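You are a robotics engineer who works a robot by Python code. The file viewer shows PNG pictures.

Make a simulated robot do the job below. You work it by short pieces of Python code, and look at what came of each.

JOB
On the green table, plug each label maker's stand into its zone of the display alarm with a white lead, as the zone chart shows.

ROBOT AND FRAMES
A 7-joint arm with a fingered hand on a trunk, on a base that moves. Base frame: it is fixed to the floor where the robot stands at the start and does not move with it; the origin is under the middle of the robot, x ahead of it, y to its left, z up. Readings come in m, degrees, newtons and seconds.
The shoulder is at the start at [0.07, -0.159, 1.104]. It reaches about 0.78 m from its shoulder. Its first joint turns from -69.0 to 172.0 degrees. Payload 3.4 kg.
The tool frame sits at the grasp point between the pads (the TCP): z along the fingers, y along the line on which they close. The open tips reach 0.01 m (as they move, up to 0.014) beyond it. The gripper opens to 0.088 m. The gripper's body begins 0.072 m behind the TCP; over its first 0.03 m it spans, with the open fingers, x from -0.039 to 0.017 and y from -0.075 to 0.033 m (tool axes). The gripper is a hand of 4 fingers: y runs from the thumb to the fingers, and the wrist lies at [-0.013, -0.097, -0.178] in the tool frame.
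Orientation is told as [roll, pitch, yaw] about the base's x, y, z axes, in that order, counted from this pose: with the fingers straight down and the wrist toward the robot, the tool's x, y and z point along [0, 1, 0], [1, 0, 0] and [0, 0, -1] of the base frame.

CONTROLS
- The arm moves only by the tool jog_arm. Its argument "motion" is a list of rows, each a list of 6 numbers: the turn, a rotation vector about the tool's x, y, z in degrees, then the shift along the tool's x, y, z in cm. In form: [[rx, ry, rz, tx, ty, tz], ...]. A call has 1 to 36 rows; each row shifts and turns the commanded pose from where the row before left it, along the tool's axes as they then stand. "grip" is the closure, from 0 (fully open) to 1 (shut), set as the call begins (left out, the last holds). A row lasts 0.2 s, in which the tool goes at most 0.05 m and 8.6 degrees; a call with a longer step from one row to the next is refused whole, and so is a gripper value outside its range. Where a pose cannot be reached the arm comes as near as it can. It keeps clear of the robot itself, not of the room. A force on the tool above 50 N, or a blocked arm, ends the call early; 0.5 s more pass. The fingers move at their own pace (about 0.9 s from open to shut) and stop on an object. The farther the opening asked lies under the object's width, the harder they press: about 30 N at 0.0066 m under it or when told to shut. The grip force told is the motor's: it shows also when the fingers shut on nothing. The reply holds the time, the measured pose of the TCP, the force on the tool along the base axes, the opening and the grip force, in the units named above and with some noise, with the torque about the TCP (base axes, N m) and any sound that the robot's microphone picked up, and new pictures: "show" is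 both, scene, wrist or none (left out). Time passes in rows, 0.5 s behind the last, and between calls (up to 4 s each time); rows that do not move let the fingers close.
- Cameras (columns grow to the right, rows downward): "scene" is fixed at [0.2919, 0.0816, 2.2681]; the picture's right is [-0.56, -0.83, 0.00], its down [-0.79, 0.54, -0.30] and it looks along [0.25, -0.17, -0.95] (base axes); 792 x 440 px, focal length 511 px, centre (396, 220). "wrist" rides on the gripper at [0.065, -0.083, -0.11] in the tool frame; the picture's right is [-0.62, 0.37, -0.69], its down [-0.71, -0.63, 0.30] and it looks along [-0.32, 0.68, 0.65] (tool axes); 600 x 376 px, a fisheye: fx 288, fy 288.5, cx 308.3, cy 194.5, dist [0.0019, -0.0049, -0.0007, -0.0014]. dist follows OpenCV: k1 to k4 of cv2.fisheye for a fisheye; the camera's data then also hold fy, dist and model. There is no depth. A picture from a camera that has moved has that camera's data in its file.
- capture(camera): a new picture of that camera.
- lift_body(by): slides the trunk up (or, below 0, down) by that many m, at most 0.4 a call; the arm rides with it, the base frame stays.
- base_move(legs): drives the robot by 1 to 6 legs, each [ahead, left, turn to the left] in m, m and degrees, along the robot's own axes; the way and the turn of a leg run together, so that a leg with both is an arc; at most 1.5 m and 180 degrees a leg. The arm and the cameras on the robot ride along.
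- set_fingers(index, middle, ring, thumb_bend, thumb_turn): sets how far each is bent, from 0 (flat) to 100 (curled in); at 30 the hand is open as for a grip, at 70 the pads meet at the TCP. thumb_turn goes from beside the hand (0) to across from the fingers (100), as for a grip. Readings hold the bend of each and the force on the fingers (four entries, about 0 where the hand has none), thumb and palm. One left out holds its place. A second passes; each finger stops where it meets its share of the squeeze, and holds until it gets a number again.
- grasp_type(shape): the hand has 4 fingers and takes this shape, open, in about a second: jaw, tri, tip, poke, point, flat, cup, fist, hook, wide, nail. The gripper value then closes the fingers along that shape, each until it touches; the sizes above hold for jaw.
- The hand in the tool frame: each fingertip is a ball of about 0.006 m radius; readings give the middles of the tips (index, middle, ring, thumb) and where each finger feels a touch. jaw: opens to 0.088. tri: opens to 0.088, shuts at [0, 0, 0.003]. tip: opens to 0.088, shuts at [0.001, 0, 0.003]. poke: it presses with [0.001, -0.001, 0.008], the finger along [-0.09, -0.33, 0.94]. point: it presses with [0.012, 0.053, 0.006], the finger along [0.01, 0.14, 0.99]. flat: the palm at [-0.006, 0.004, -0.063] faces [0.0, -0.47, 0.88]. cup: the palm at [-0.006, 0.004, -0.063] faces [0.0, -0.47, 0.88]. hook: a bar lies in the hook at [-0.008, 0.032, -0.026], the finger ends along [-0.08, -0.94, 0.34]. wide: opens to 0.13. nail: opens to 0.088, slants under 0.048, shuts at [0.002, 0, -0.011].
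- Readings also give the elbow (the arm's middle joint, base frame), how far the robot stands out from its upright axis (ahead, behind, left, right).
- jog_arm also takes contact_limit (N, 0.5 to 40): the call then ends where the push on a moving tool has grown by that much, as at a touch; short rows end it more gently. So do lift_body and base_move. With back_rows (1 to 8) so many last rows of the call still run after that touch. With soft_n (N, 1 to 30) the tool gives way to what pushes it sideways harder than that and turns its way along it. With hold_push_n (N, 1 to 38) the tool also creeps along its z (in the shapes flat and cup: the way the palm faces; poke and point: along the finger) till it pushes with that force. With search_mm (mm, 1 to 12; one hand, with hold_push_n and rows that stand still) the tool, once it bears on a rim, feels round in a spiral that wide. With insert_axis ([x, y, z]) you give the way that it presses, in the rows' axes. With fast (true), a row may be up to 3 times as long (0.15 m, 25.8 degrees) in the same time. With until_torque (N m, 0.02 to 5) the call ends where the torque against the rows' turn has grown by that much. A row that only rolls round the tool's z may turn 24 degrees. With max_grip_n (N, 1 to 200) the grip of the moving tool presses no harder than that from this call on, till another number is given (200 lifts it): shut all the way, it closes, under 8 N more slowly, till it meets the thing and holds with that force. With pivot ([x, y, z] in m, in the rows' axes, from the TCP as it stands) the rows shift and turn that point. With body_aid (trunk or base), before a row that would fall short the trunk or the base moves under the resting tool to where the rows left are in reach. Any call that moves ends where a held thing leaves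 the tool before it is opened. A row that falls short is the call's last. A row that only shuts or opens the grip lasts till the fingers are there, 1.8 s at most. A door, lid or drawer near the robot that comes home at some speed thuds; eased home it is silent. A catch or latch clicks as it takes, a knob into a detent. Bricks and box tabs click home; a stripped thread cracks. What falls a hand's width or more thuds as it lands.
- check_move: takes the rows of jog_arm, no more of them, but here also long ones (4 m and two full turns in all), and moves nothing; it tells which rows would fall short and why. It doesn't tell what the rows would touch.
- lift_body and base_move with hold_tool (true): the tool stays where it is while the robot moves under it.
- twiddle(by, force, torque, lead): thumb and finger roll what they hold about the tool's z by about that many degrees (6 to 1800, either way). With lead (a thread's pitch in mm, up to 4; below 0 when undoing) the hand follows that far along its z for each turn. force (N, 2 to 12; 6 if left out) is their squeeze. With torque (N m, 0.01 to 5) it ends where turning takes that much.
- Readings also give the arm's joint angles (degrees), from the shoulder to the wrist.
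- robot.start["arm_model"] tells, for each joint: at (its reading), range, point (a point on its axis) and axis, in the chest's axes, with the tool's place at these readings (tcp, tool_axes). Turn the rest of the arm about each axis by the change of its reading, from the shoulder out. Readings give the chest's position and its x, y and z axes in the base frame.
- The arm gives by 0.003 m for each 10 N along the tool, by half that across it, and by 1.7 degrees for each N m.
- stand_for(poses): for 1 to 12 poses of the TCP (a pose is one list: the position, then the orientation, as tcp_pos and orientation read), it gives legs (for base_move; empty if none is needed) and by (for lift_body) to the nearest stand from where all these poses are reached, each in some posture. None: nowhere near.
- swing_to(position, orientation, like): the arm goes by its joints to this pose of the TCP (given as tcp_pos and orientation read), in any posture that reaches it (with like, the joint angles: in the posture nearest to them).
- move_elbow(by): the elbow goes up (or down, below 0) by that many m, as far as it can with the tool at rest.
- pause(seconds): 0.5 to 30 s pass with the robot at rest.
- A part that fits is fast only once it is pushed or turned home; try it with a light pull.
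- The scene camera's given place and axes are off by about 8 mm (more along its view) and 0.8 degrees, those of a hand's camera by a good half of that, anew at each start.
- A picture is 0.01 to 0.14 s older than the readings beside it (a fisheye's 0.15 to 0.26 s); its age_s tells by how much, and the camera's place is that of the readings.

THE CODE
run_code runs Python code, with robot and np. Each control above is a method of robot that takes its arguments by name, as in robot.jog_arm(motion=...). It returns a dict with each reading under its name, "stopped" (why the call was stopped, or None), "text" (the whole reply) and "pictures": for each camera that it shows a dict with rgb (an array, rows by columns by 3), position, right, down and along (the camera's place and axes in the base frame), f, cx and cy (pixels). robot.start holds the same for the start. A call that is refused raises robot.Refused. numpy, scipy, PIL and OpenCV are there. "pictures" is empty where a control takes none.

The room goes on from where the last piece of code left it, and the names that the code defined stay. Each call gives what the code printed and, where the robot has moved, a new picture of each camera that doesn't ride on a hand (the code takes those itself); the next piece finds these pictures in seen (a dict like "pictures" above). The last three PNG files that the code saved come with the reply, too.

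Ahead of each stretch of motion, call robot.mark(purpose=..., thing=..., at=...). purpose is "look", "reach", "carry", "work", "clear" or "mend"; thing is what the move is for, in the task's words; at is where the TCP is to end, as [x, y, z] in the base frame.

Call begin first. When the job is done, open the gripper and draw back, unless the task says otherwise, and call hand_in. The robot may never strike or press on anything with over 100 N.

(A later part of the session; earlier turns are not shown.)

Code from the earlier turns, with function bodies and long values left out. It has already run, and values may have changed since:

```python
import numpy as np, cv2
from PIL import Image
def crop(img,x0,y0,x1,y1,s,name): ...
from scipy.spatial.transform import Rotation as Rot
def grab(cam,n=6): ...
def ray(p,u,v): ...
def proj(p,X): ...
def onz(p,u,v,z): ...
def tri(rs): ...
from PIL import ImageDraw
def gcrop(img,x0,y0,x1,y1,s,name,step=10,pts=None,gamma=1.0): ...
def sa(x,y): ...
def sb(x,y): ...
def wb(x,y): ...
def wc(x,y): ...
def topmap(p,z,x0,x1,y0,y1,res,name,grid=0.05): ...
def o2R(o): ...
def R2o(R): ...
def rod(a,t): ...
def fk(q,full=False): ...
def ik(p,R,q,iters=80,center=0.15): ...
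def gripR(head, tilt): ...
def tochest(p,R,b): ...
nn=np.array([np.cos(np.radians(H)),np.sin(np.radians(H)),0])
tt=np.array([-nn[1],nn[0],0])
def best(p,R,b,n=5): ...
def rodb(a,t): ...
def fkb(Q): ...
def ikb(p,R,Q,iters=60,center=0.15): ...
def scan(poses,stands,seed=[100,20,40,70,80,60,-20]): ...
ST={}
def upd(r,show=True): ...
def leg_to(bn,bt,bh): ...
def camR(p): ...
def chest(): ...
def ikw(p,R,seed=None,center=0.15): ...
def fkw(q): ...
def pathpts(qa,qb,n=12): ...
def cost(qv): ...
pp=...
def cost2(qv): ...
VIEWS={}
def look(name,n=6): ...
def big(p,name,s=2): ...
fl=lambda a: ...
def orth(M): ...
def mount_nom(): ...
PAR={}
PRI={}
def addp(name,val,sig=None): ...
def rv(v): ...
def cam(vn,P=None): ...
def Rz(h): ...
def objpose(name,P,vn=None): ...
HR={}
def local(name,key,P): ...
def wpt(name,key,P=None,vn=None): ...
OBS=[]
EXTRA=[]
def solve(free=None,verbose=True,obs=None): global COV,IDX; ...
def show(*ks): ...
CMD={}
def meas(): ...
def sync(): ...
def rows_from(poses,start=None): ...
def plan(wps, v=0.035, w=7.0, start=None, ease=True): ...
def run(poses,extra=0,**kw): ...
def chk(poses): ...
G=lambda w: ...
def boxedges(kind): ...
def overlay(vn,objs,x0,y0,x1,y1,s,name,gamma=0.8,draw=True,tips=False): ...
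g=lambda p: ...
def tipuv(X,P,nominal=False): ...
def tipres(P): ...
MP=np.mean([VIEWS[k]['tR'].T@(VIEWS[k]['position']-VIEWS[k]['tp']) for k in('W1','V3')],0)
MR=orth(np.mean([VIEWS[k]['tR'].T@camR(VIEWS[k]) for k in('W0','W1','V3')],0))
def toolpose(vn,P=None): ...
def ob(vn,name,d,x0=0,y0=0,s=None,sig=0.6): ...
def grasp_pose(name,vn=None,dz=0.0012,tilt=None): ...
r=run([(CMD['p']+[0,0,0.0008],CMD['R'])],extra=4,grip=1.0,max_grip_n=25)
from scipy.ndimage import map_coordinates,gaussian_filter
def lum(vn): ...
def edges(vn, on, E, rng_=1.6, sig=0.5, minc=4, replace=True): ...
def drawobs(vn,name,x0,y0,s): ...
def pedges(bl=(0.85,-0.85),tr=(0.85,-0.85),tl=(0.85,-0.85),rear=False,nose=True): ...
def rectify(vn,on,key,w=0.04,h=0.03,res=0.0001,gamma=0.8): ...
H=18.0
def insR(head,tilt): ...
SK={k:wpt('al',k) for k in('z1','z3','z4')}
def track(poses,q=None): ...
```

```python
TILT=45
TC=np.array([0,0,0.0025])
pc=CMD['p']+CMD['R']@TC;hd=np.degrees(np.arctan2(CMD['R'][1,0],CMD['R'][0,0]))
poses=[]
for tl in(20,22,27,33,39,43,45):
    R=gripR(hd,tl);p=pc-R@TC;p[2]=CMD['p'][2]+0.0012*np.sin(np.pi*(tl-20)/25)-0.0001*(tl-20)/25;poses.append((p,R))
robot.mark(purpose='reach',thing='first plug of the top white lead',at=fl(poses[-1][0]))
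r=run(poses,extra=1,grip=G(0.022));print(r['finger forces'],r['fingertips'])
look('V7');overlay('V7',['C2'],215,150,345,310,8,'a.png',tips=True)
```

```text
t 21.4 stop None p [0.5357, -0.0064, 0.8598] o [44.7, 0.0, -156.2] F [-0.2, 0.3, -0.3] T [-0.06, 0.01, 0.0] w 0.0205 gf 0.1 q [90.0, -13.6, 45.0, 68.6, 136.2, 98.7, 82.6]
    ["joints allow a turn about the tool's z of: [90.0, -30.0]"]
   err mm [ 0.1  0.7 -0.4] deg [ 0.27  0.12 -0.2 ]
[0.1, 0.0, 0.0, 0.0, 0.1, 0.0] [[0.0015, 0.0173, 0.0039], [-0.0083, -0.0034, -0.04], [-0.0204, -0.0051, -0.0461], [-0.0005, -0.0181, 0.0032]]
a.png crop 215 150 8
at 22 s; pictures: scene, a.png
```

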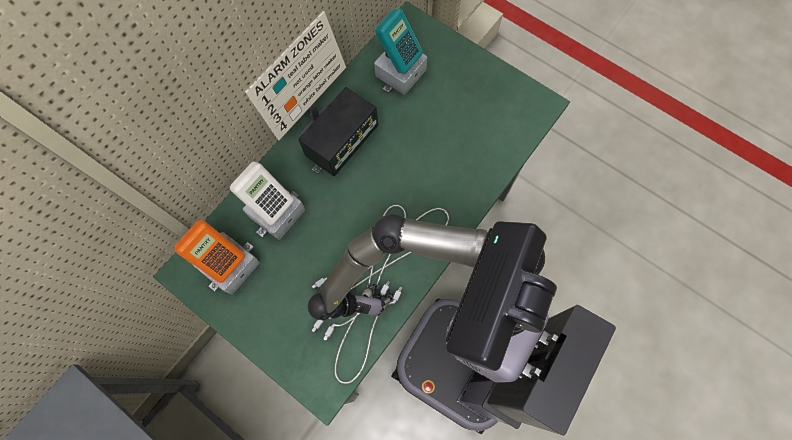

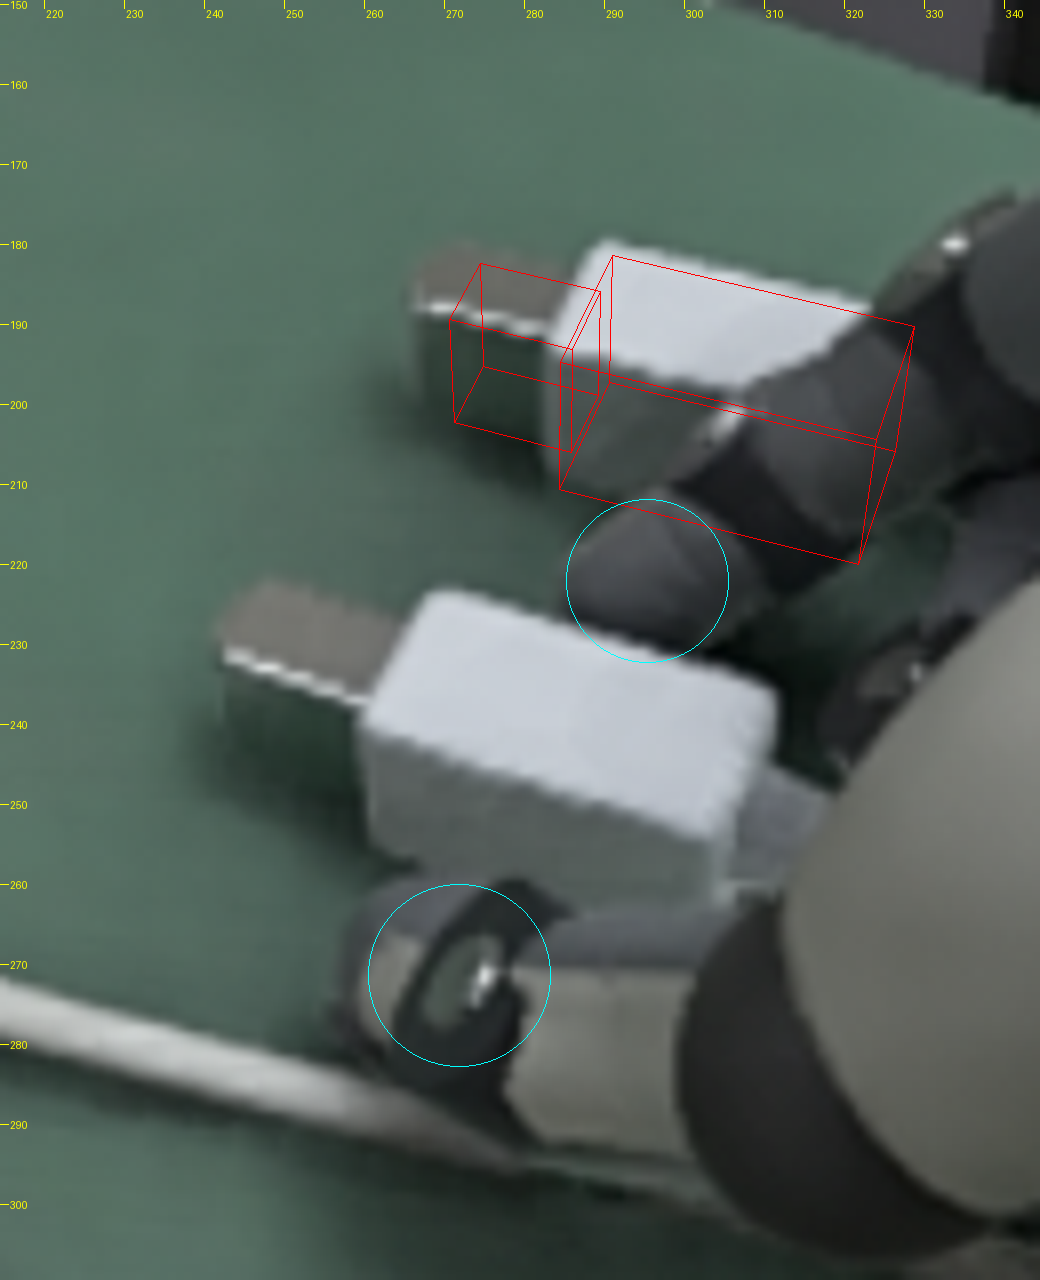

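```python
def look(name,n=6):
    p=grab('wrist',n);p['tp']=np.array(ST['tcp_pos']);p['tR']=o2R(ST['orientation']);p['tips']=np.array(ST['fingertips']);p['cmd']=CMD['p'].copy();p['touch']=ST.get('touch') if 'touch:' in ST['text'] else None;VIEWS[name]=p;ob(name,None,{});return p
VIEWS['V3']['cmd']=pp.copy();VIEWS['V4']['cmd']=np.array([0.5335,0.001,0.9056]);VIEWS['V5']['cmd']=np.array([0.536,-0.008,0.8595]);VIEWS['V6']['cmd']=np.array([0.536,-0.008,0.8603]);VIEWS['V7']['cmd']=CMD['p'].copy()
def toolpose(vn,P=None):
    v=VIEWS[vn];P=PAR if P is None else P
    if 'tp2' not in v:
        Rc_=orth(camR(v))@MR.T;pc_=v['position']-Rc_@MP
        v['tR2']=orth(Rc_+v['tR']);v['tp2']=np.mean([pc_,v['tp']]+([v['cmd']] if 'cmd' in v else []),0)
    d=P.get('v_'+vn,np.zeros(6));return v['tp2']+d[:3],rv(d[3:])@v['tR2']
addp('C1b',PAR['C1'],[.01,.01,.3])
ob('V7','C1b',dict(FRT=(435,583),FLT=(360,720),FLB=(372,852),RLT=(732,845),RRT=(785,690)),215,150,8,1.0)
ob('V7','C2',dict(FRT=(602,232),FLT=(545,345),FLB=(547,475)),215,150,8,1.0)
solve(verbose=False)
for it in range(2):
    edges('V7','C1b',pedges(tr=(.8,-.8),tl=(.85,-.8),bl=None,rear=0.3));edges('V7','C2',pedges(tr=(.85,-.5),tl=(.85,0),bl=(.85,.5)))
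    solve(verbose=it==1)
show('mount','zt','plug','C1','C1b','C2')
for k in PAR:
    if k.startswith('v_'): print(k,PAR[k]*1000)
overlay('V7',['C1b','C2'],225,160,335,280,10,'a.png');drawobs('V7','a.png',225,160,10)
def inhand(on,vn):
    p,R=objpose(on,PAR,vn);tp,tR=toolpose(vn);return tR.T@(p-tp),tR.T@R
p,R=inhand('C1b','V7');print(p,R,'pinch in plug frame',R.T@(TC-p))
```

```text
V3/C2:0.8 V3/C1:0.8 V2/C1:0.5 V2/C2:0.4 V2/B2:1.1 V2/B1:1.0 V2/A2:0.7 V2/A1:1.0 W1/al:0.6 W1/teal:0.5 W1/white:0.4 W0/teal:0.5 W0/al:0.4 S0/teal:0.3 S0/al:0.6 S0/white:0.4 S0/orange:0.7 S0/C1:0.1 S0/C2:0.3 S0/A1:0.6 S0/A2:0.3 S0/B1:0.6 S0/B2:0.0 W0/C1:0.7 W0/C2:0.6 V4/C2:0.5 V4/C1:0.4 V5/C2:0.8 V5/C1:0.7 V7/C1b:0.6 V7/C2:0.5 tips:0.8
mount [-0.0006 -0.0011 -0.0067  0.0035 -0.0064  0.0027] +- [0.0006 0.0006 0.0009 0.0021 0.002  0.0022] 
zt [0.8484] +- [0.001] 
plug [0.0259 0.0133 0.0149 0.0105 0.0072 0.012 ] +- [0.0002 0.0001 0.0002 0.003  0.0001 0.0003] 
C1 [ 0.5365 -0.0085 -1.16  ] +- [0.0004 0.0004 0.0058] deg -66.5
C1b [ 0.5337 -0.0098 -1.0961] +- [0.0005 0.0004 0.0079] deg -62.8
C2 [ 0.4997 -0.0298 -1.0488] +- [0.0005 0.0004 0.0067] deg -60.1
v_V3 [ 1.1841  1.0873 -0.302   2.931  -2.5754  2.578 ]
v_V2 [ 0.0308 -0.3114 -0.0397 -1.1059  0.1813  0.2631]
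v_W1 [-0.0056  0.2012 -0.0025  2.0588 -0.197   0.4025]
v_W0 [ 0.0213 -0.2641 -0.0192 -1.442  -0.9679 -1.7639]
v_V4 [-0.1182 -0.6015 -0.079  -0.353  -0.1364  0.4891]
v_V5 [-0.6181 -0.2439  0.646  -1.0822  1.4263 -1.8309]
v_V7 [-0.5199  0.0883 -0.2212  0.0491  0.3722 -0.3752]
a.png crop 225 160 10
[-0.0016  0.0018  0.0045] [[ 0.7093 -0.0417  0.7037]
 [-0.0589 -0.9983  0.0002]
 [ 0.7024 -0.0416 -0.7105]] pinch in plug frame [-0.0002  0.0018  0.0026]
at 22 s; pictures: a.png
```

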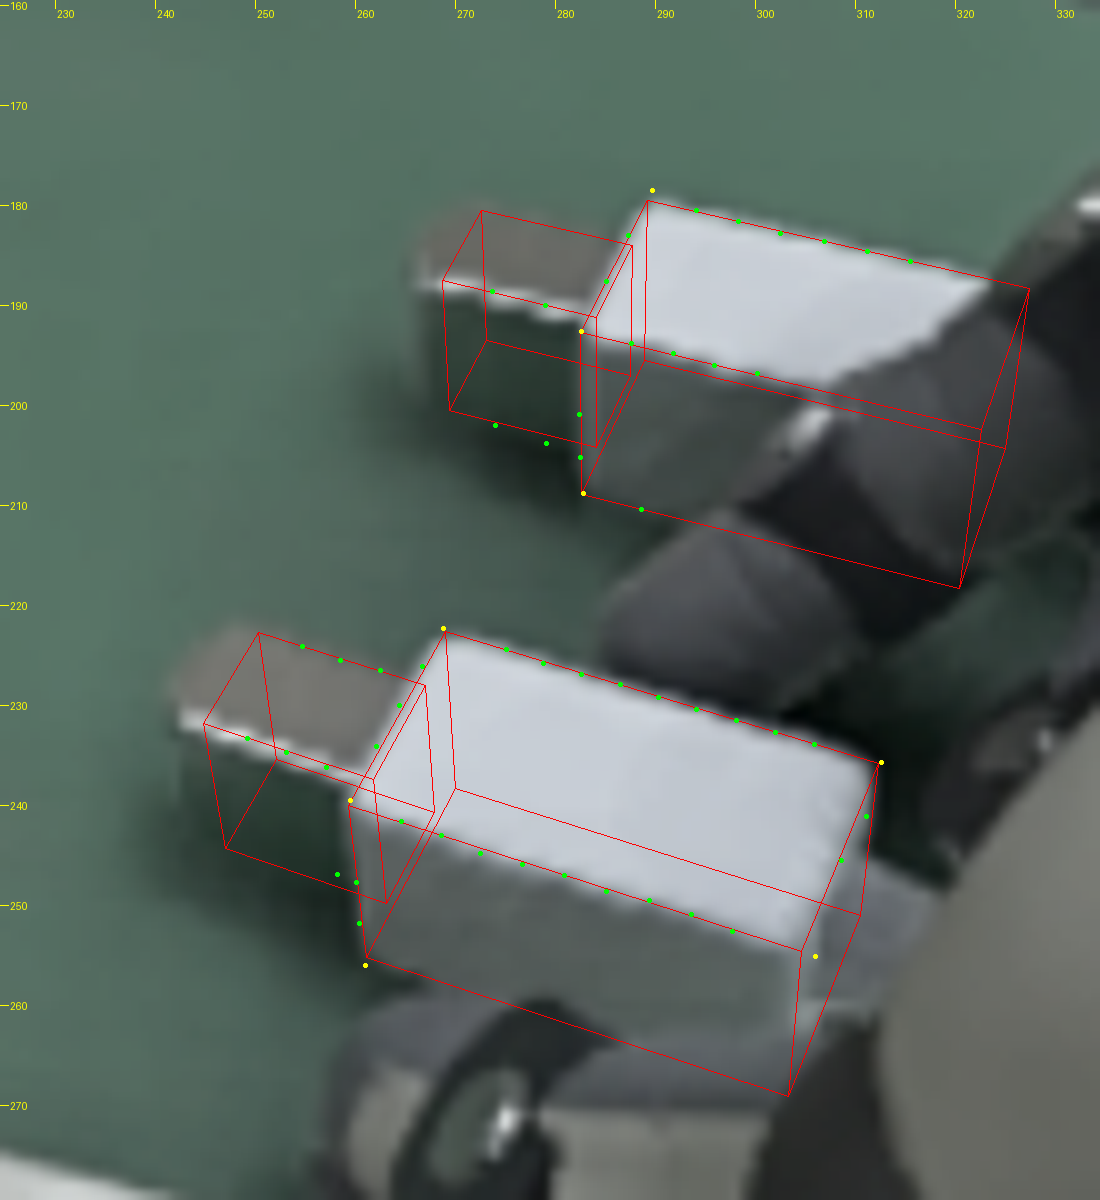

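```python
r=run([(CMD['p']+[0,0,-0.0005]+0.001*CMD['R'][:,1],CMD['R'])],extra=4,grip=1.0,max_grip_n=200)
print(r['finger forces'],r['fingertips'])
look('V8')
p,R=inhand('C1b','V7')
HR['h_1']=gripR(0,45).T.copy();addp('h_1',np.r_[p,Rot.from_matrix(R@HR['h_1'].T).as_rotvec()],[.005]*3+[.2]*3)
overlay('V8',['h_1','C2'],225,160,335,280,10,'a.png',tips=True);overlay('V8',['h_1'],225,160,335,280,10,'b.png',draw=False)
```

```text
t 23.1 stop None p [0.5339, -0.0064, 0.8595] o [44.7, 0.1, -156.2] F [-0.4, -0.4, 0.1] T [-0.03, 0.01, 0.0] w 0.0023 gf 29.8 q [89.9, -13.6, 45.1, 68.7, 136.1, 98.7, 82.7]
    ['mean force: [-0.09, -0.13, 0.49]', 'touch: [[0.0011, 0.0053, 0.0044], -, -, [-0.0003, -0.0079, 0.0036]]', "joints allow a turn about the tool's z of: [90.0, -30.0]"]
   err mm [-0.8  1.1 -0.2] deg [ 0.31  0.03 -0.2 ]
[29.7, 0.0, 0.1, 0.0, 30.0, 0.0] [[0.0008, 0.0085, 0.0041], [-0.007, -0.0024, -0.0468], [-0.0209, -0.0047, -0.0522], [0.0009, -0.0103, 0.0015]]
a.png crop 225 160 10
b.png crop 225 160 10
at 23 s; pictures: scene, a.png, b.png
```

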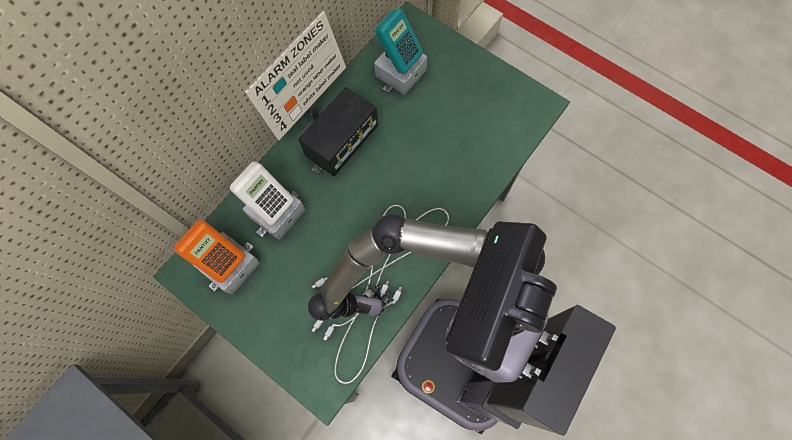

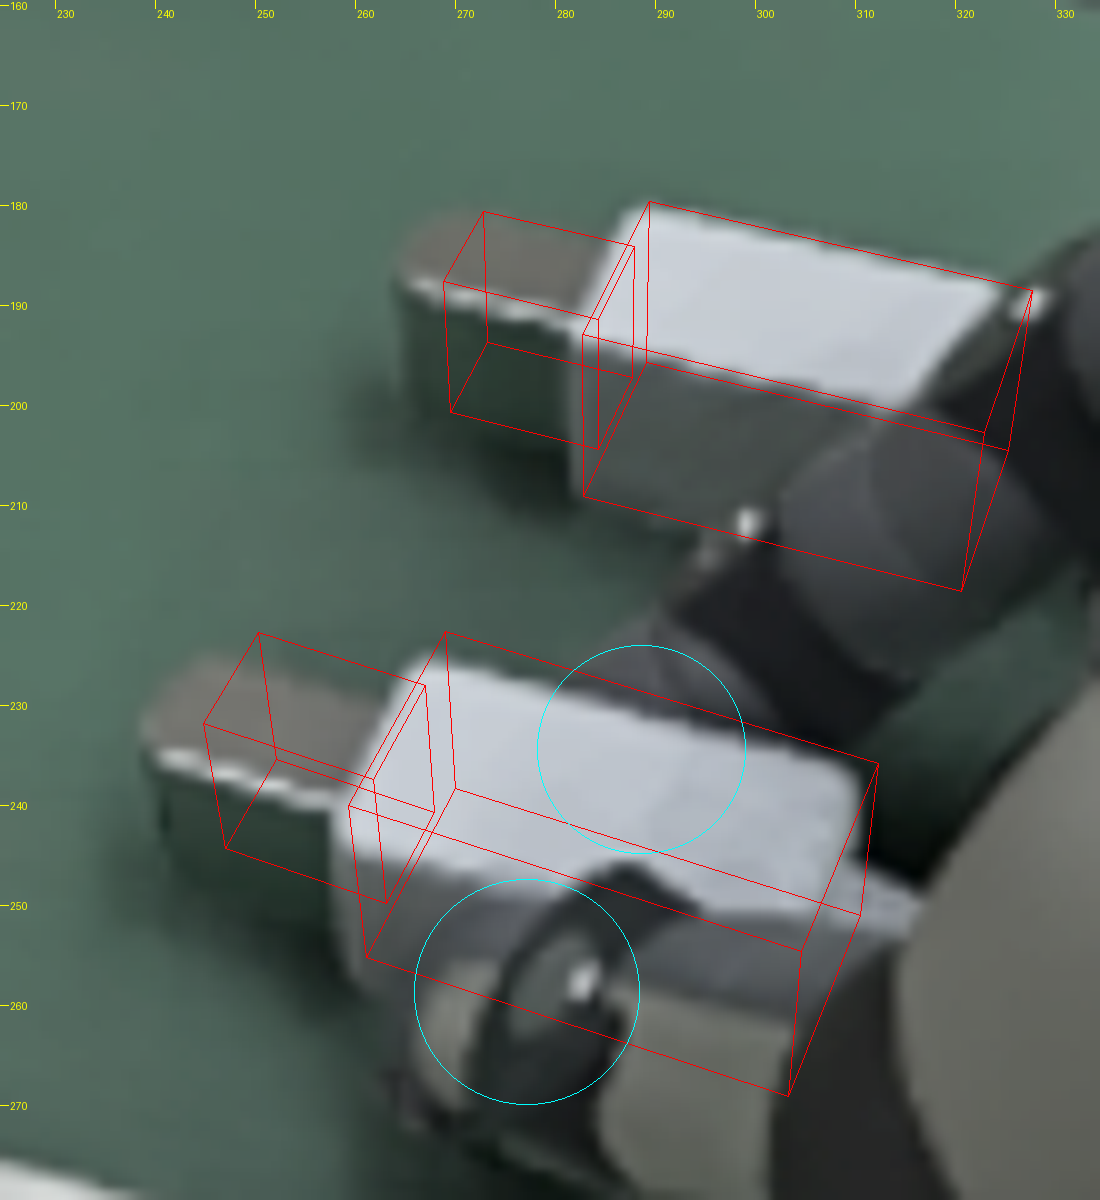

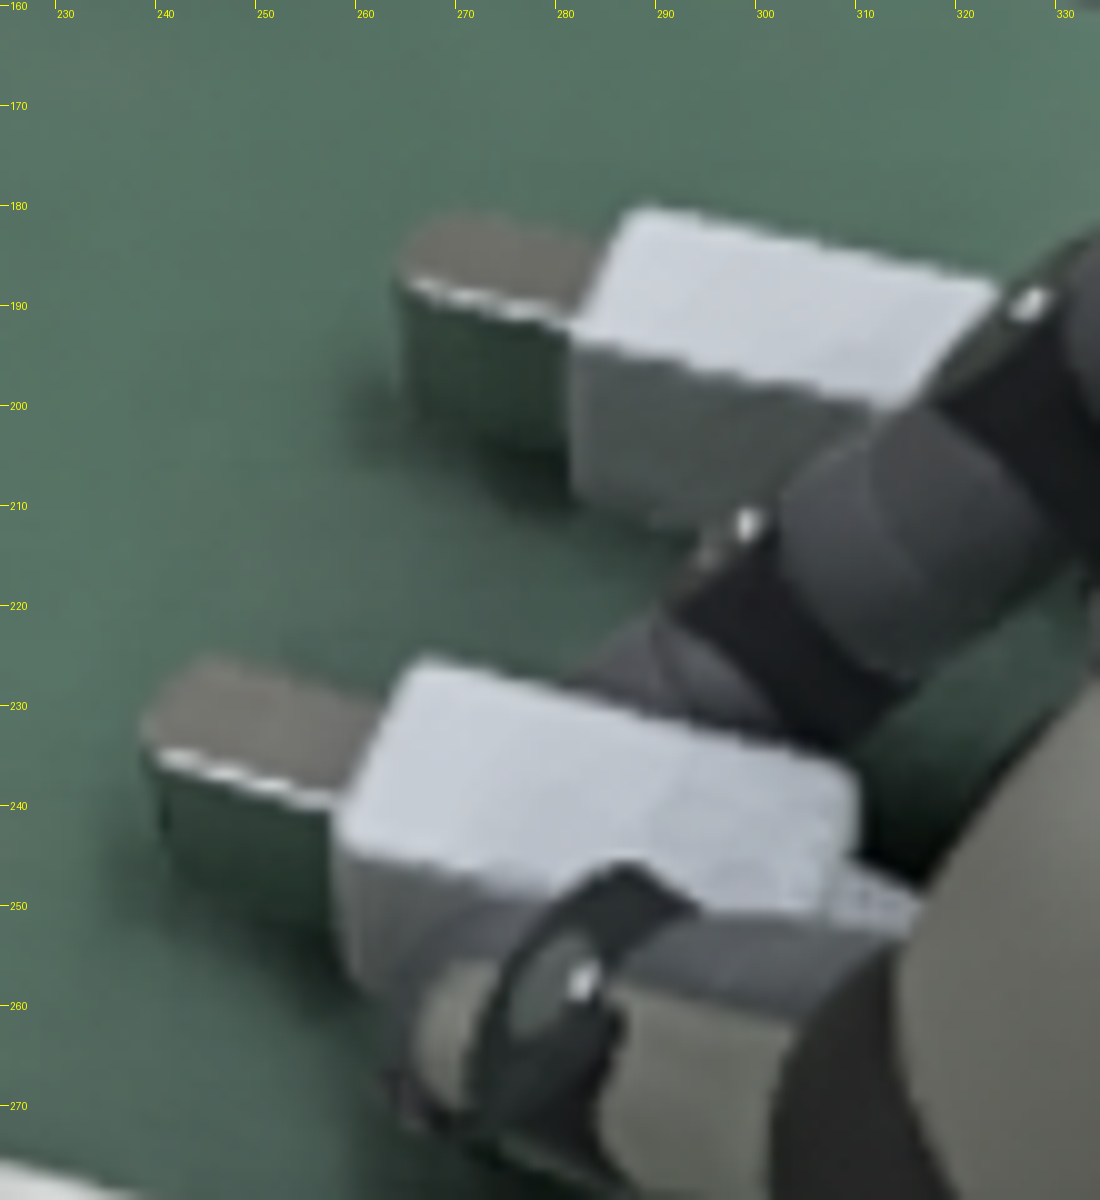

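```python
def touchcon(hn,touch,sig=0.0004):
    ti,th=np.array(touch[0]),np.array(touch[3])
    def f(P):
        a=P[hn];R=rv(a[3:])@HR[hn];mid=R.T@((ti+th)/2-a[:3]);d=R.T@(th-ti)
        return np.array([mid[1]/sig,d[0]/d[1]/0.06,d[2]/d[1]/0.06])
    EXTRA[:]=[e for e in EXTRA if e[0]!='t'+hn]+[('t'+hn,f,[hn])]
print(ST['touch'])
touchcon('h_1',ST['touch'])
ob('V8','h_1',dict(FRT=(415,652),FLT=(332,845),FLB=(355,990),RRT=(865,768)),225,160,10,1.0)
solve(['h_1'],verbose=False)
HE=lambda:pedges(tr=(.8,-.8),tl=(.85,.55),bl=None,rear=0.1)
for it in range(3):
    edges('V8','h_1',HE());edges('V8','C2',pedges(tr=(.85,-.6),tl=(.85,-.4),bl=(.85,.5)));solve(['h_1','v_V8'],verbose=False)
def hshow(hn):
    a=PAR[hn];R=rv(a[3:])@HR[hn];print(hn,'pos',a[:3],'rot in plug frame (roll,pitch,yaw)',np.degrees(HR[hn].T@a[3:]).round(1),'pinch in plug',R.T@((np.array(ST['touch'][0])+ST['touch'][3])/2-a[:3]) if ST['touch'][0] is not None else None)
    return a[:3],R
hshow('h_1');show('h_1')
solve();show('mount','zt','plug');hshow('h_1')
overlay('V8',['h_1','C2'],225,160,335,280,10,'a.png');drawobs('V8','a.png',225,160,10)
```

```text
[[0.0011, 0.0053, 0.0044], None, None, [-0.0003, -0.0079, 0.0036]]
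h_1 pos [-0.0005 -0.0013  0.0026] rot in plug frame (roll,pitch,yaw) [-0.1 -1.7  7.2] pinch in plug [ 0.0015 -0.0002 -0.0004]
h_1 [-0.0005 -0.0013  0.0026  0.0872  0.0302 -0.0902] +- [0.0002 0.0003 0.0005 0.0219 0.0267 0.0189] 
V3/C2:0.8 V3/C1:0.8 V2/C1:0.5 V2/C2:0.4 V2/B2:1.2 V2/B1:1.0 V2/A2:0.7 V2/A1:1.0 W1/al:0.7 W1/teal:0.5 W1/white:0.4 W0/teal:0.5 W0/al:0.3 S0/teal:0.3 S0/al:0.6 S0/white:0.4 S0/orange:0.7 S0/C1:0.1 S0/C2:0.3 S0/A1:0.6 S0/A2:0.3 S0/B1:0.6 S0/B2:0.0 W0/C1:0.7 W0/C2:0.6 V4/C2:0.5 V4/C1:0.4 V5/C2:0.8 V5/C1:0.6 V7/C1b:0.7 V7/C2:0.4 V8/h_1:0.4 V8/C2:0.5 tips:0.8 th_1:0.3
mount [-0.0007 -0.0008 -0.0072  0.0041 -0.006   0.0025] +- [0.0006 0.0006 0.0008 0.0021 0.0019 0.0021] 
zt [0.8486] +- [0.0008] 
plug [0.026  0.0133 0.015  0.0108 0.0072 0.0123] +- [0.0002 0.0001 0.0002 0.003  0.0001 0.0002] 
h_1 pos [-0.0005 -0.0012  0.0021] rot in plug frame (roll,pitch,yaw) [-0.3 -1.4  7. ] pinch in plug [ 0.0019 -0.0001 -0.0008]
a.png crop 225 160 10
at 23 s; pictures: a.png
```

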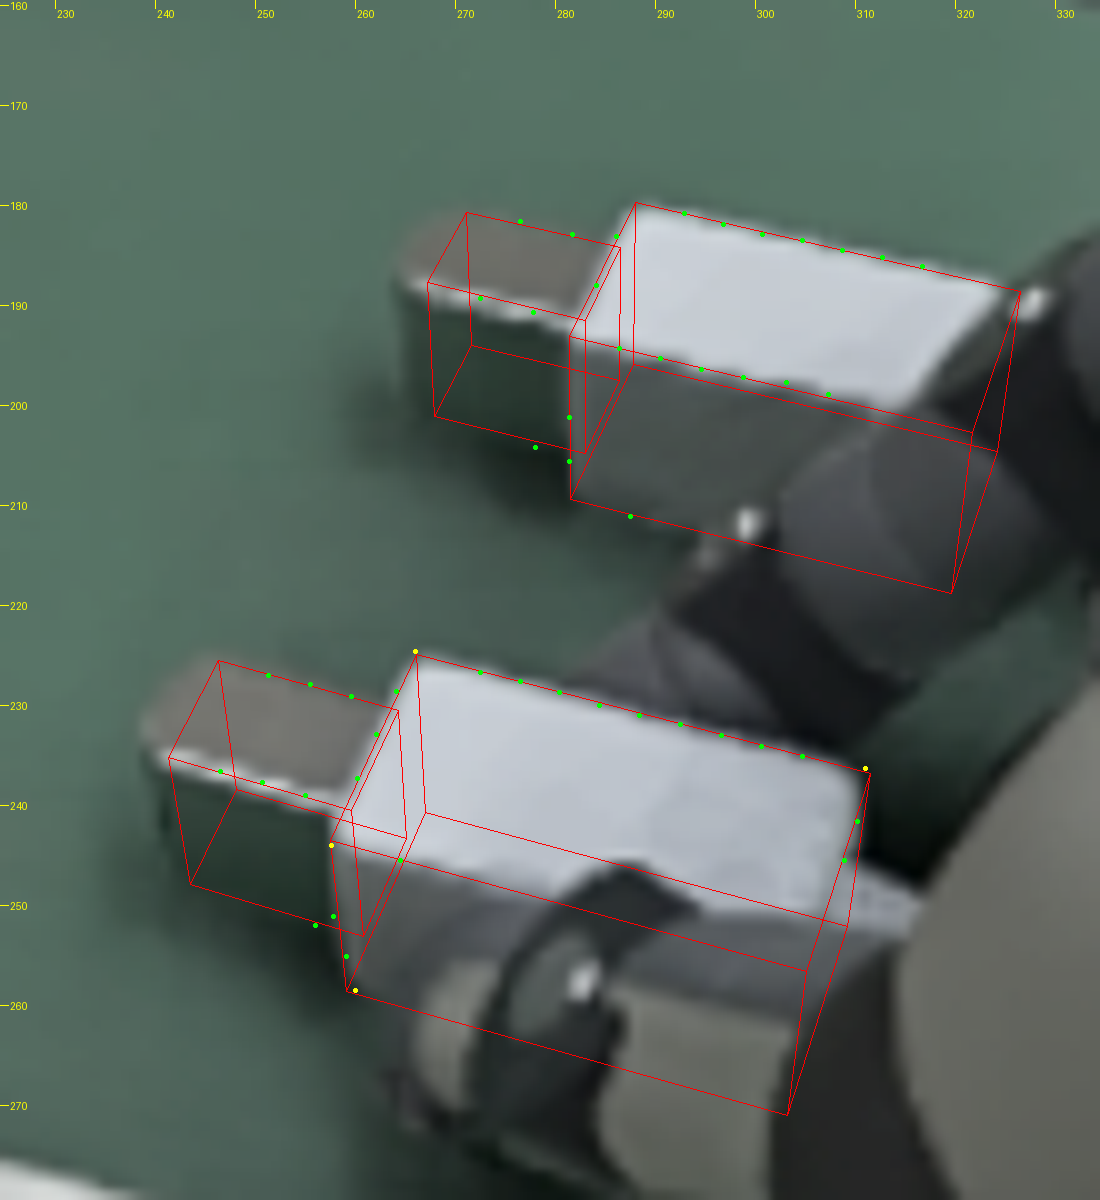

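```python
NOSE=0.013
def plugtool(hn):
    a=PAR[hn];return a[:3].copy(),rv(a[3:])@HR[hn]
def sockpose(k):
    on='al' if k[0]=='z' else k;return wpt(on,k if k[0]=='z' else 's'),objpose(on,PAR)[1]
def ins_pose(hn,k,gap,dz=0,dy=0):
    # tool pose with the nose tip 'gap' before the face (negative: inside)
    s,Rs=sockpose(k);Rp=Rs@rod([1,0,0],np.pi/2);pc=s+Rs@[-(gap+NOSE+PAR['plug'][0]/2),dy,dz]
    p,R=plugtool(hn);Rt=Rp@R.T;return pc-Rt@p,Rt
HP=np.array([[0.068,-0.093,-0.124],[-0.013,-0.097,-0.178],[0.01,0.035,-0.04],[-0.03,0.033,-0.075],[0.017,0.033,-0.075],[-0.039,-0.075,-0.1]])
def report(poses,step=3,q=None):
    o=track(poses,q)
    for i in list(range(0,len(o),step))+[len(o)-1]:
        p,R=poses[i];X=p+HP@R.T;print(i,p,'n%.3f t%.3f'%(p@nn,p@tt),'hand zmin %.3f nmax %.3f'%(X[:,2].min()-PAR['zt'][0],(X@nn).max()),o[i][0].round(),round(o[i][1],3),'elb',fkw(o[i][0])[2][3].round(2))
pS,RS=ins_pose('h_1','z1',0.055,0.02)
p0,R0=CMD['p'],CMD['R']
def mixR(A,B,s): return A@Rot.from_rotvec(s*Rot.from_matrix(A.T@B).as_rotvec()).as_matrix()
ps_=plan([(p0+[0.002,0,0.03],R0),(p0+(pS-p0)*0.35+[0,0,0.075],mixR(R0,RS,0.4)),(p0+(pS-p0)*0.8+[0,0,0.04],mixR(R0,RS,0.85)),(pS,RS)],v=0.025,w=6)
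report(ps_);chk(ps_)
```

```text
0 [ 0.5349 -0.0075  0.8692] n0.506 t-0.172 hand zmin 0.052 nmax 0.595 [ 89. -11.  49.  71. 133. 101.  85.] 0.0 elb [ 0.59 -0.08  1.16]
3 [ 0.5489 -0.0117  0.9127] n0.518 t-0.181 hand zmin 0.097 nmax 0.589 [ 98.  -2.  57.  87. 126.  98.  88.] 0.0 elb [ 0.61 -0.11  1.2 ]
6 [ 0.5913 -0.0303  0.9405] n0.553 t-0.212 hand zmin 0.119 nmax 0.594 [109.  10.  58. 104. 116.  88.  83.] 0.0 elb [ 0.63 -0.17  1.26]
9 [ 0.6398 -0.0518  0.9515] n0.593 t-0.247 hand zmin 0.120 nmax 0.608 [116.  24.  54. 117. 102.  78.  76.] 0.0 elb [ 0.63 -0.24  1.29]
12 [ 0.6827 -0.07    0.9501] n0.628 t-0.277 hand zmin 0.107 nmax 0.621 [120.  40.  49. 126.  85.  66.  67.] 0.0 elb [ 0.62 -0.32  1.28]
15 [ 0.7278 -0.0889  0.9456] n0.665 t-0.309 hand zmin 0.090 nmax 0.644 [120.  59.  44. 127.  71.  53.  52.] 0.0 elb [ 0.6  -0.41  1.25]
18 [ 0.7777 -0.1099  0.9382] n0.706 t-0.345 hand zmin 0.069 nmax 0.679 [116.  72.  42. 119.  74.  33.  23.] 0.0 elb [ 0.57 -0.45  1.21]
21 [ 0.8321 -0.1329  0.912 ] n0.750 t-0.384 hand zmin 0.032 nmax 0.725 [ 92.  74.  59.  99. 127.  20. -45.] 0.0 elb [ 0.57 -0.46  1.17]
22 [ 0.8395 -0.136   0.9077] n0.756 t-0.389 hand zmin 0.027 nmax 0.732 [ 84.  74.  67.  95. 133.  22. -54.] 0.0 elb [ 0.57 -0.46  1.16]
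23 every row is in reach
fingertips at the last pose, as now bent (base frame): [[0.841, -0.134, 0.899], [0.813, -0.176, 0.915], [0.799, -0.174, 0.919], [0.842, -0.134, 0.919]]
at 23 s; pictures: scene
```

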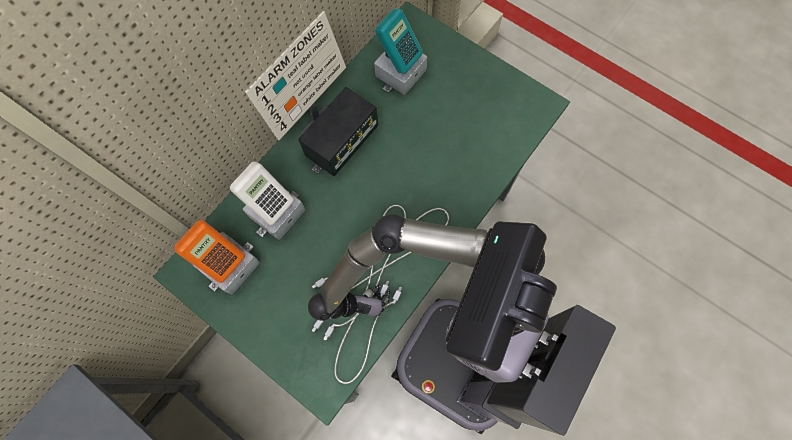

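```python
robot.mark(purpose='carry',thing='first plug of the white lead to zone 1',at=fl(ins_pose('h_1','z1',-0.012)[0]))
r=run(ps_,extra=1);print(r['fingertips'],r['elbow'],r['chest position'])
big(look('V9'),'a.png');overlay('V9',['h_1','al'],100,120,340,330,5,'b.png')
```

```text
t 25.0 stop stopped in row 7: the held thing left the tool; the commanded pose is now the measured one p [0.5633, -0.0175, 0.9258] o [35.1, 10.6, -147.8] F [0.1, -0.1, -0.8] T [0.02, 0.03, 0.0] w 0.0026 gf 29.7 q [108.2, -2.3, 51.2, 93.3, 129.6, 88.8, 82.1]
    ["joints allow a turn about the tool's z of: [90.0, -260.0]", 'stopped in row 7: the held thing left the tool; the commanded pose is now the measured one']
[[0.0069, -0.0217, -0.0102], [-0.0079, -0.0002, -0.0487], [-0.0213, -0.0031, -0.0548], [-0.0013, 0.0131, -0.008]] [0.6041, -0.1178, 1.2548] [0.2413, -0.143, 1.1834]
b.png crop 100 120 5
at 25 s; pictures: scene, a.png, b.png
```

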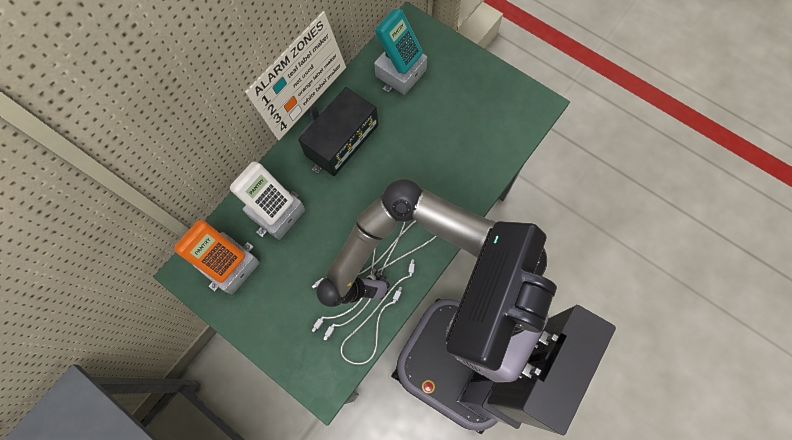

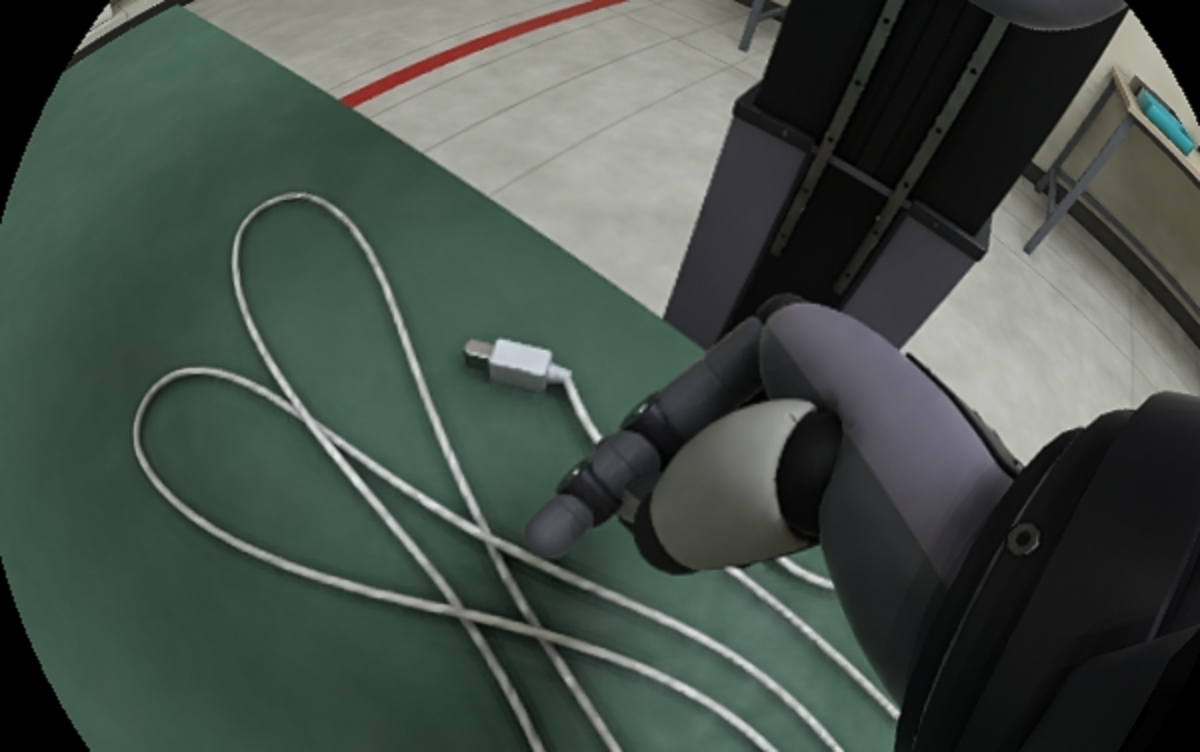

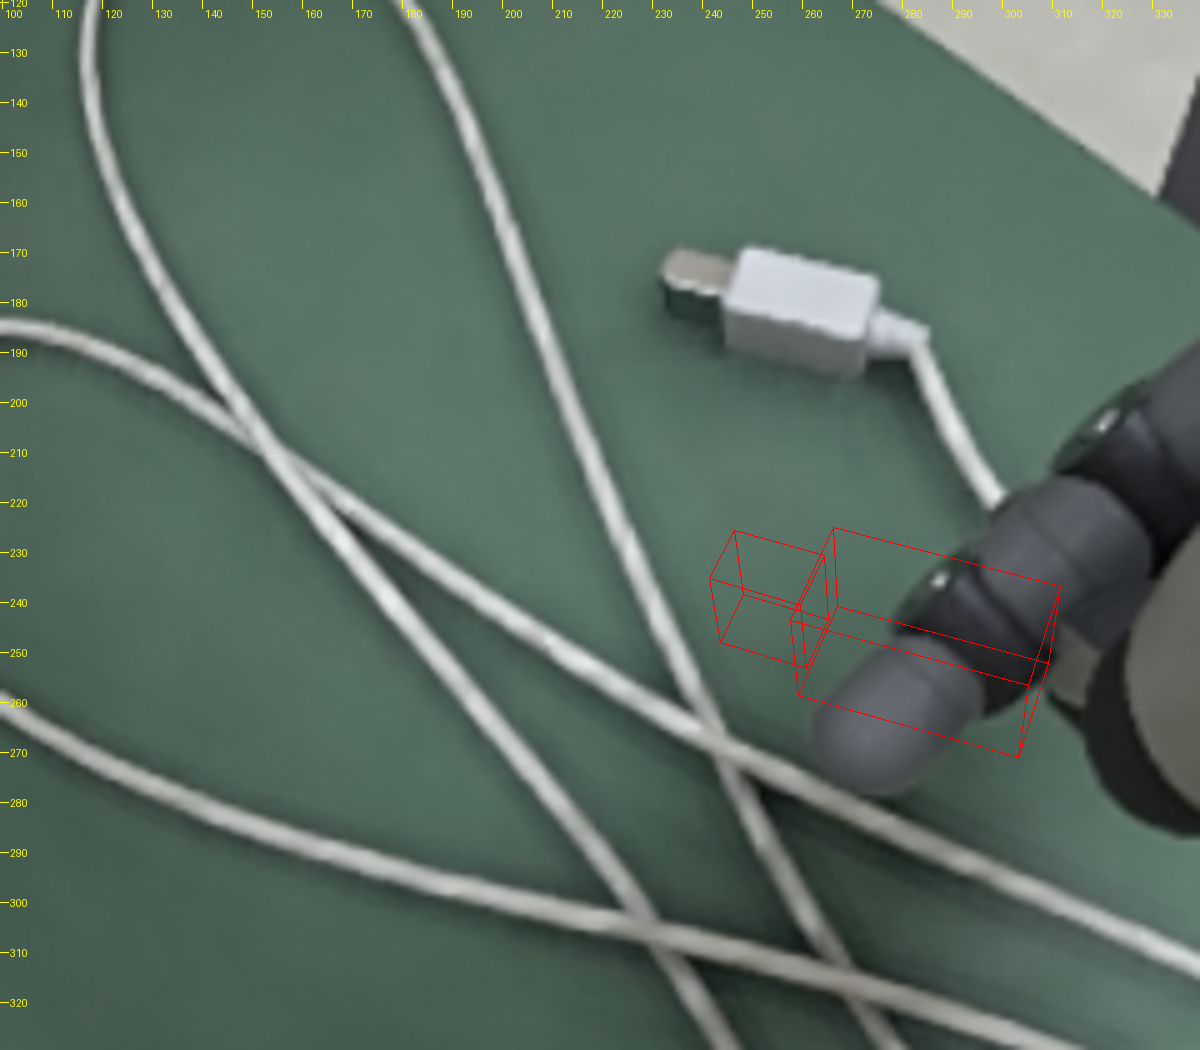

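```python
OBS[:]=[o for o in OBS if o['v']!='V9']
addp('C1c',[0.52,-0.1,np.radians(-70)],[.05,.05,.5])
ob('V9','C1c',dict(FRT=(742,243),RRT=(883,275),RLT=(868,338),FLT=(724,305),FLB=(725,348),RLB=(863,380)),100,120,5,1.0)
solve(['C1c','v_V9'],verbose=False)
for it in range(2):
    edges('V9','C1c',pedges(rear=.7));solve(['C1c','v_V9'],verbose=it==1)
show('C1c')
S1=grab('scene',8);VIEWS['S1']=S1
overlay('S1',['C1c','C2'],330,220,440,330,10,'a.png')
robot.mark(purpose='mend',thing='dropped plug of the white lead',at=fl(objpose('C1c',PAR)[0]))
r=upd(robot.grasp_type(shape='tri'));print(r['fingertips'],r['bend'])
overlay('S0',[],570,170,660,260,12,'b.png',draw=False)
p,R=toolpose('W0');cm=cam('W0');print(proj(cam('S0'),cm['position']))
im=Image.open('b.png');d=ImageDraw.Draw(im);f=lambda X:tuple((proj(cam('S0'),X)-[570,170]+.5)*12)
Rc_=camR(cm)
for a,b in boxedges('n'):
    g=lambda k:cm['position']+Rc_@np.array([k[2]*.011,k[3]*.011,-k[1]*.022]);d.line([f(g(a)),f(g(b))],fill=(255,0,0))
im.save('b.png')
```

```text
V9/C1c:0.8
C1c [ 0.5337 -0.1028 -0.7804] +- [0.0006 0.0006 0.0115] deg -44.7
a.png crop 330 220 10
t 25.9 stop None p [0.5631, -0.0196, 0.924] o [35.3, 10.6, -148.0] F [0.4, 0.3, -0.2] T [0.0, 0.02, 0.0] w 0.0804 gf 0.0 q [108.0, -2.4, 51.1, 93.2, 129.7, 88.8, 82.2]
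[[0.0057, 0.0439, 0.004], [-0.0088, 0.0452, 0.0039], [-0.0211, -0.005, -0.0479], [-0.0027, -0.042, 0.0033]] [34.0, 34.0, 96.0, 34.0, 100.0]
b.png crop 570 170 12
[599.261  237.4575]
at 26 s; pictures: scene, a.png, b.png
```

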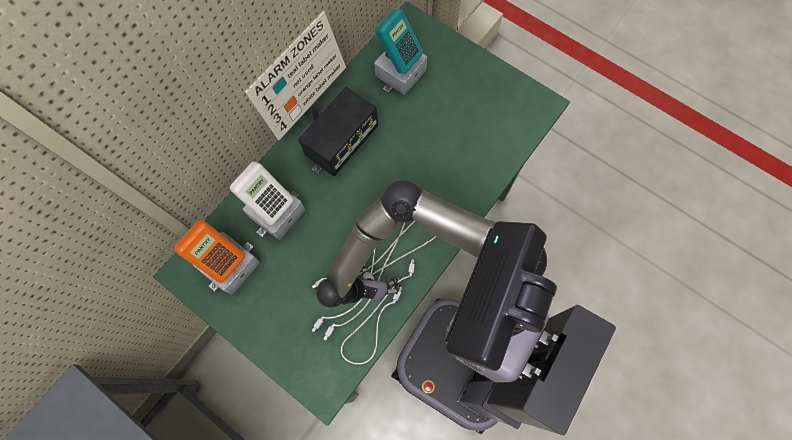

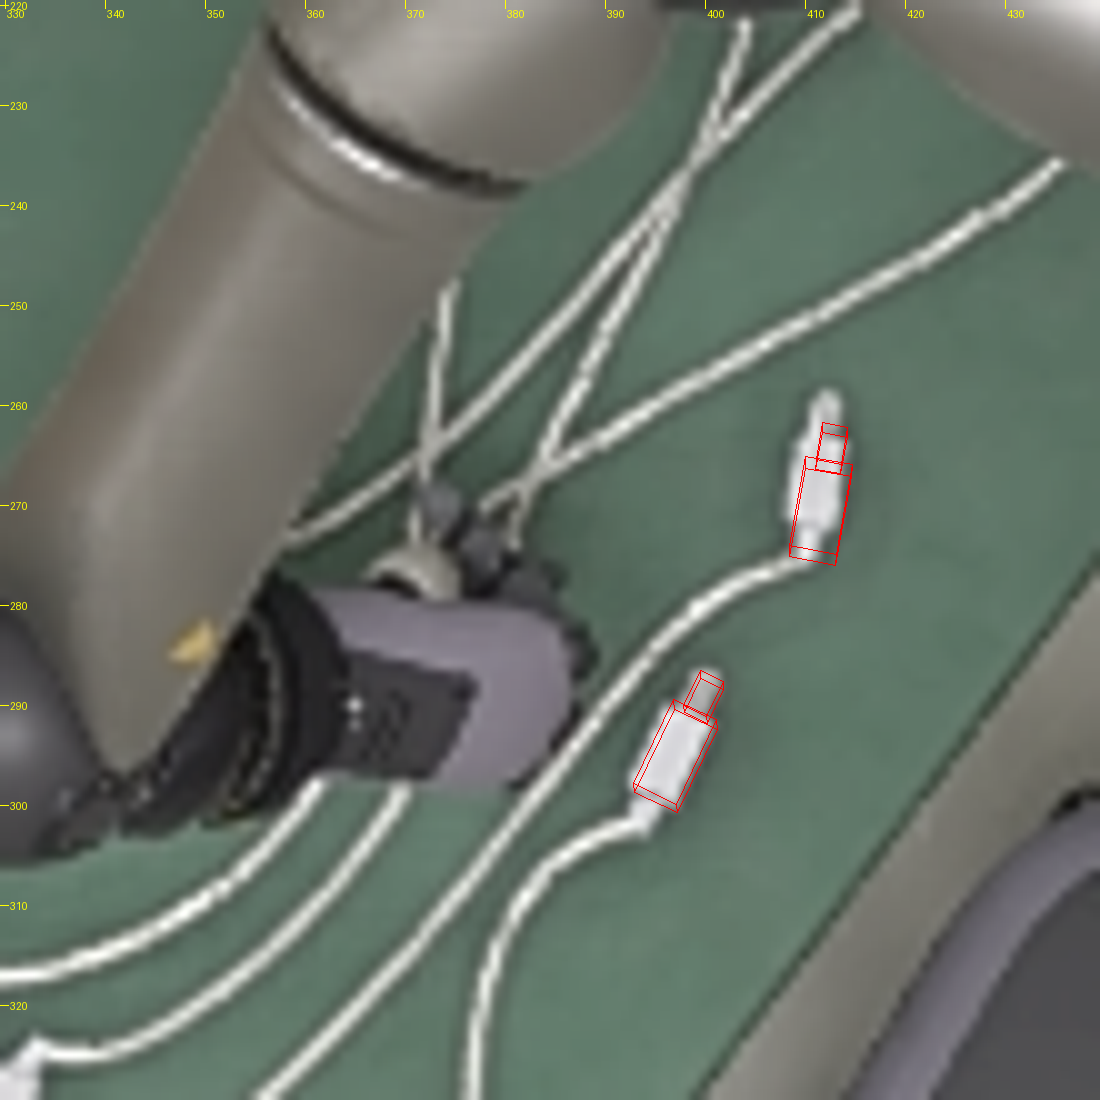

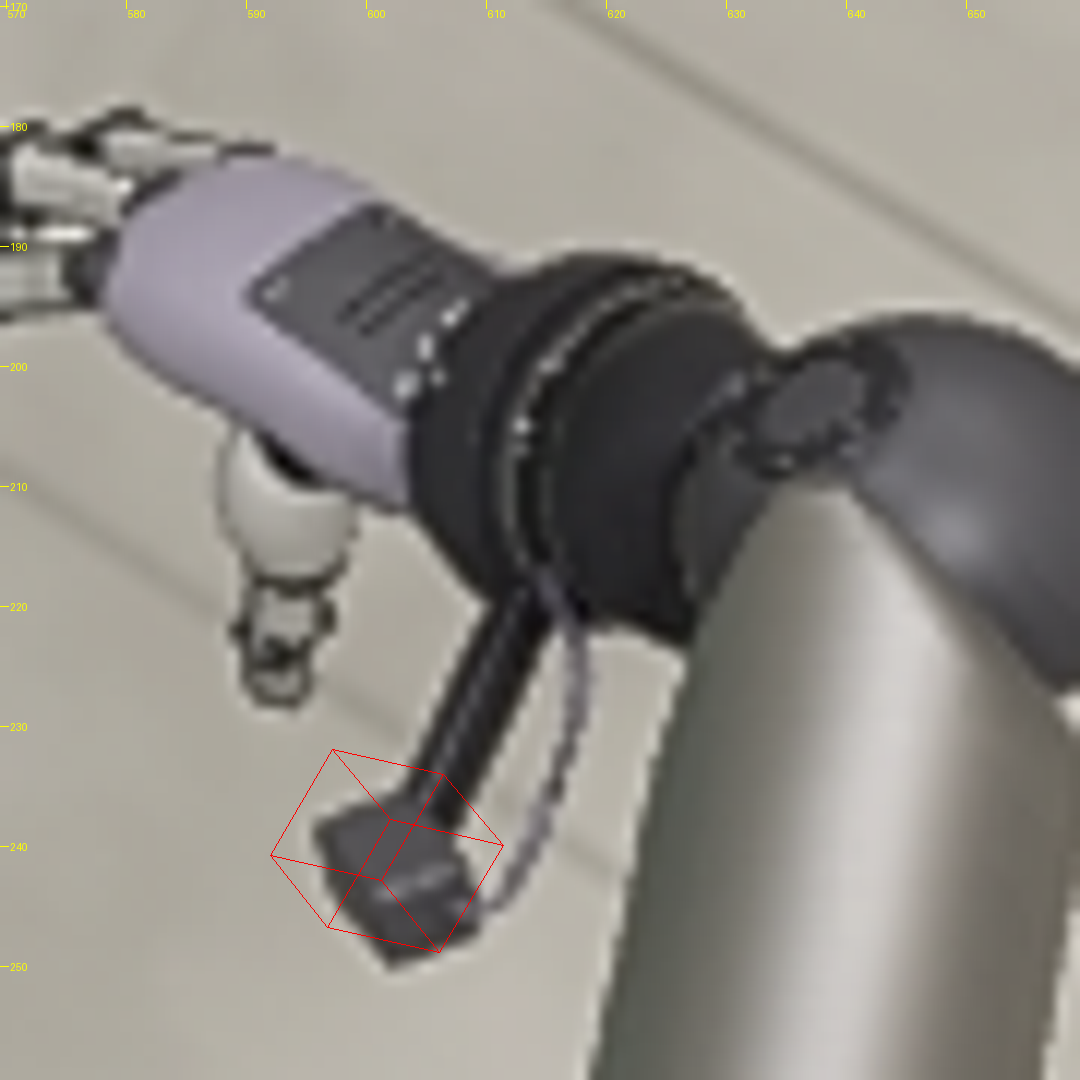

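```python
OBS[:]=[o for o in OBS if o['v']!='V9']
Pc=onz(cam('S1'),411.2,268,PAR['zt'][0]+0.015);print(Pc)
addp('C1c',[Pc[0],Pc[1],np.radians(-43)],[.004,.004,.1])
TILT=18
CMD['p'],CMD['R']=np.array([0.5632,-0.0186,0.925]),o2R([35.2,10.6,-147.9])
pg,Rg=grasp_pose('C1c')
ps_=plan([(pg+[0,0,0.045]-0.008*Rg[:,0]*[1,1,0],Rg)],v=0.025,w=6);chk(ps_)
r=run(ps_,extra=1,grip=G(0.027));print(r['fingertips'],r['bend'])
look('V10');overlay('V10',['C1c'],205,185,335,310,9,'a.png',tips=True)
```

```text
[ 0.5391 -0.1052  0.8636]
7 every row is in reach
fingertips at the last pose, as now bent (base frame): [[0.508, -0.138, 0.904], [0.496, -0.131, 0.901], [0.513, -0.071, 0.943], [0.568, -0.063, 0.905]]
t 30.4 stop None p [0.5338, -0.0982, 0.9051] o [18.0, 0.0, -132.9] F [0.3, -0.1, 0.5] T [0.03, 0.02, -0.02] w 0.0261 gf 0.1 q [108.6, 14.4, 49.8, 116.1, 122.3, 81.5, 64.7]
    ["joints allow a turn about the tool's z of: [100.0, -130.0]"]
   err mm [ 0.7  0.9 -0. ] deg [0.  0.  0.1]
[[0.0072, 0.0201, 0.0027], [-0.0073, 0.0186, 0.0025], [-0.0215, -0.0061, -0.0465], [-0.0004, -0.0198, 0.0027]] [58.0, 58.0, 95.0, 59.0, 100.0]
a.png crop 205 185 9
at 30 s; pictures: scene, a.png
```

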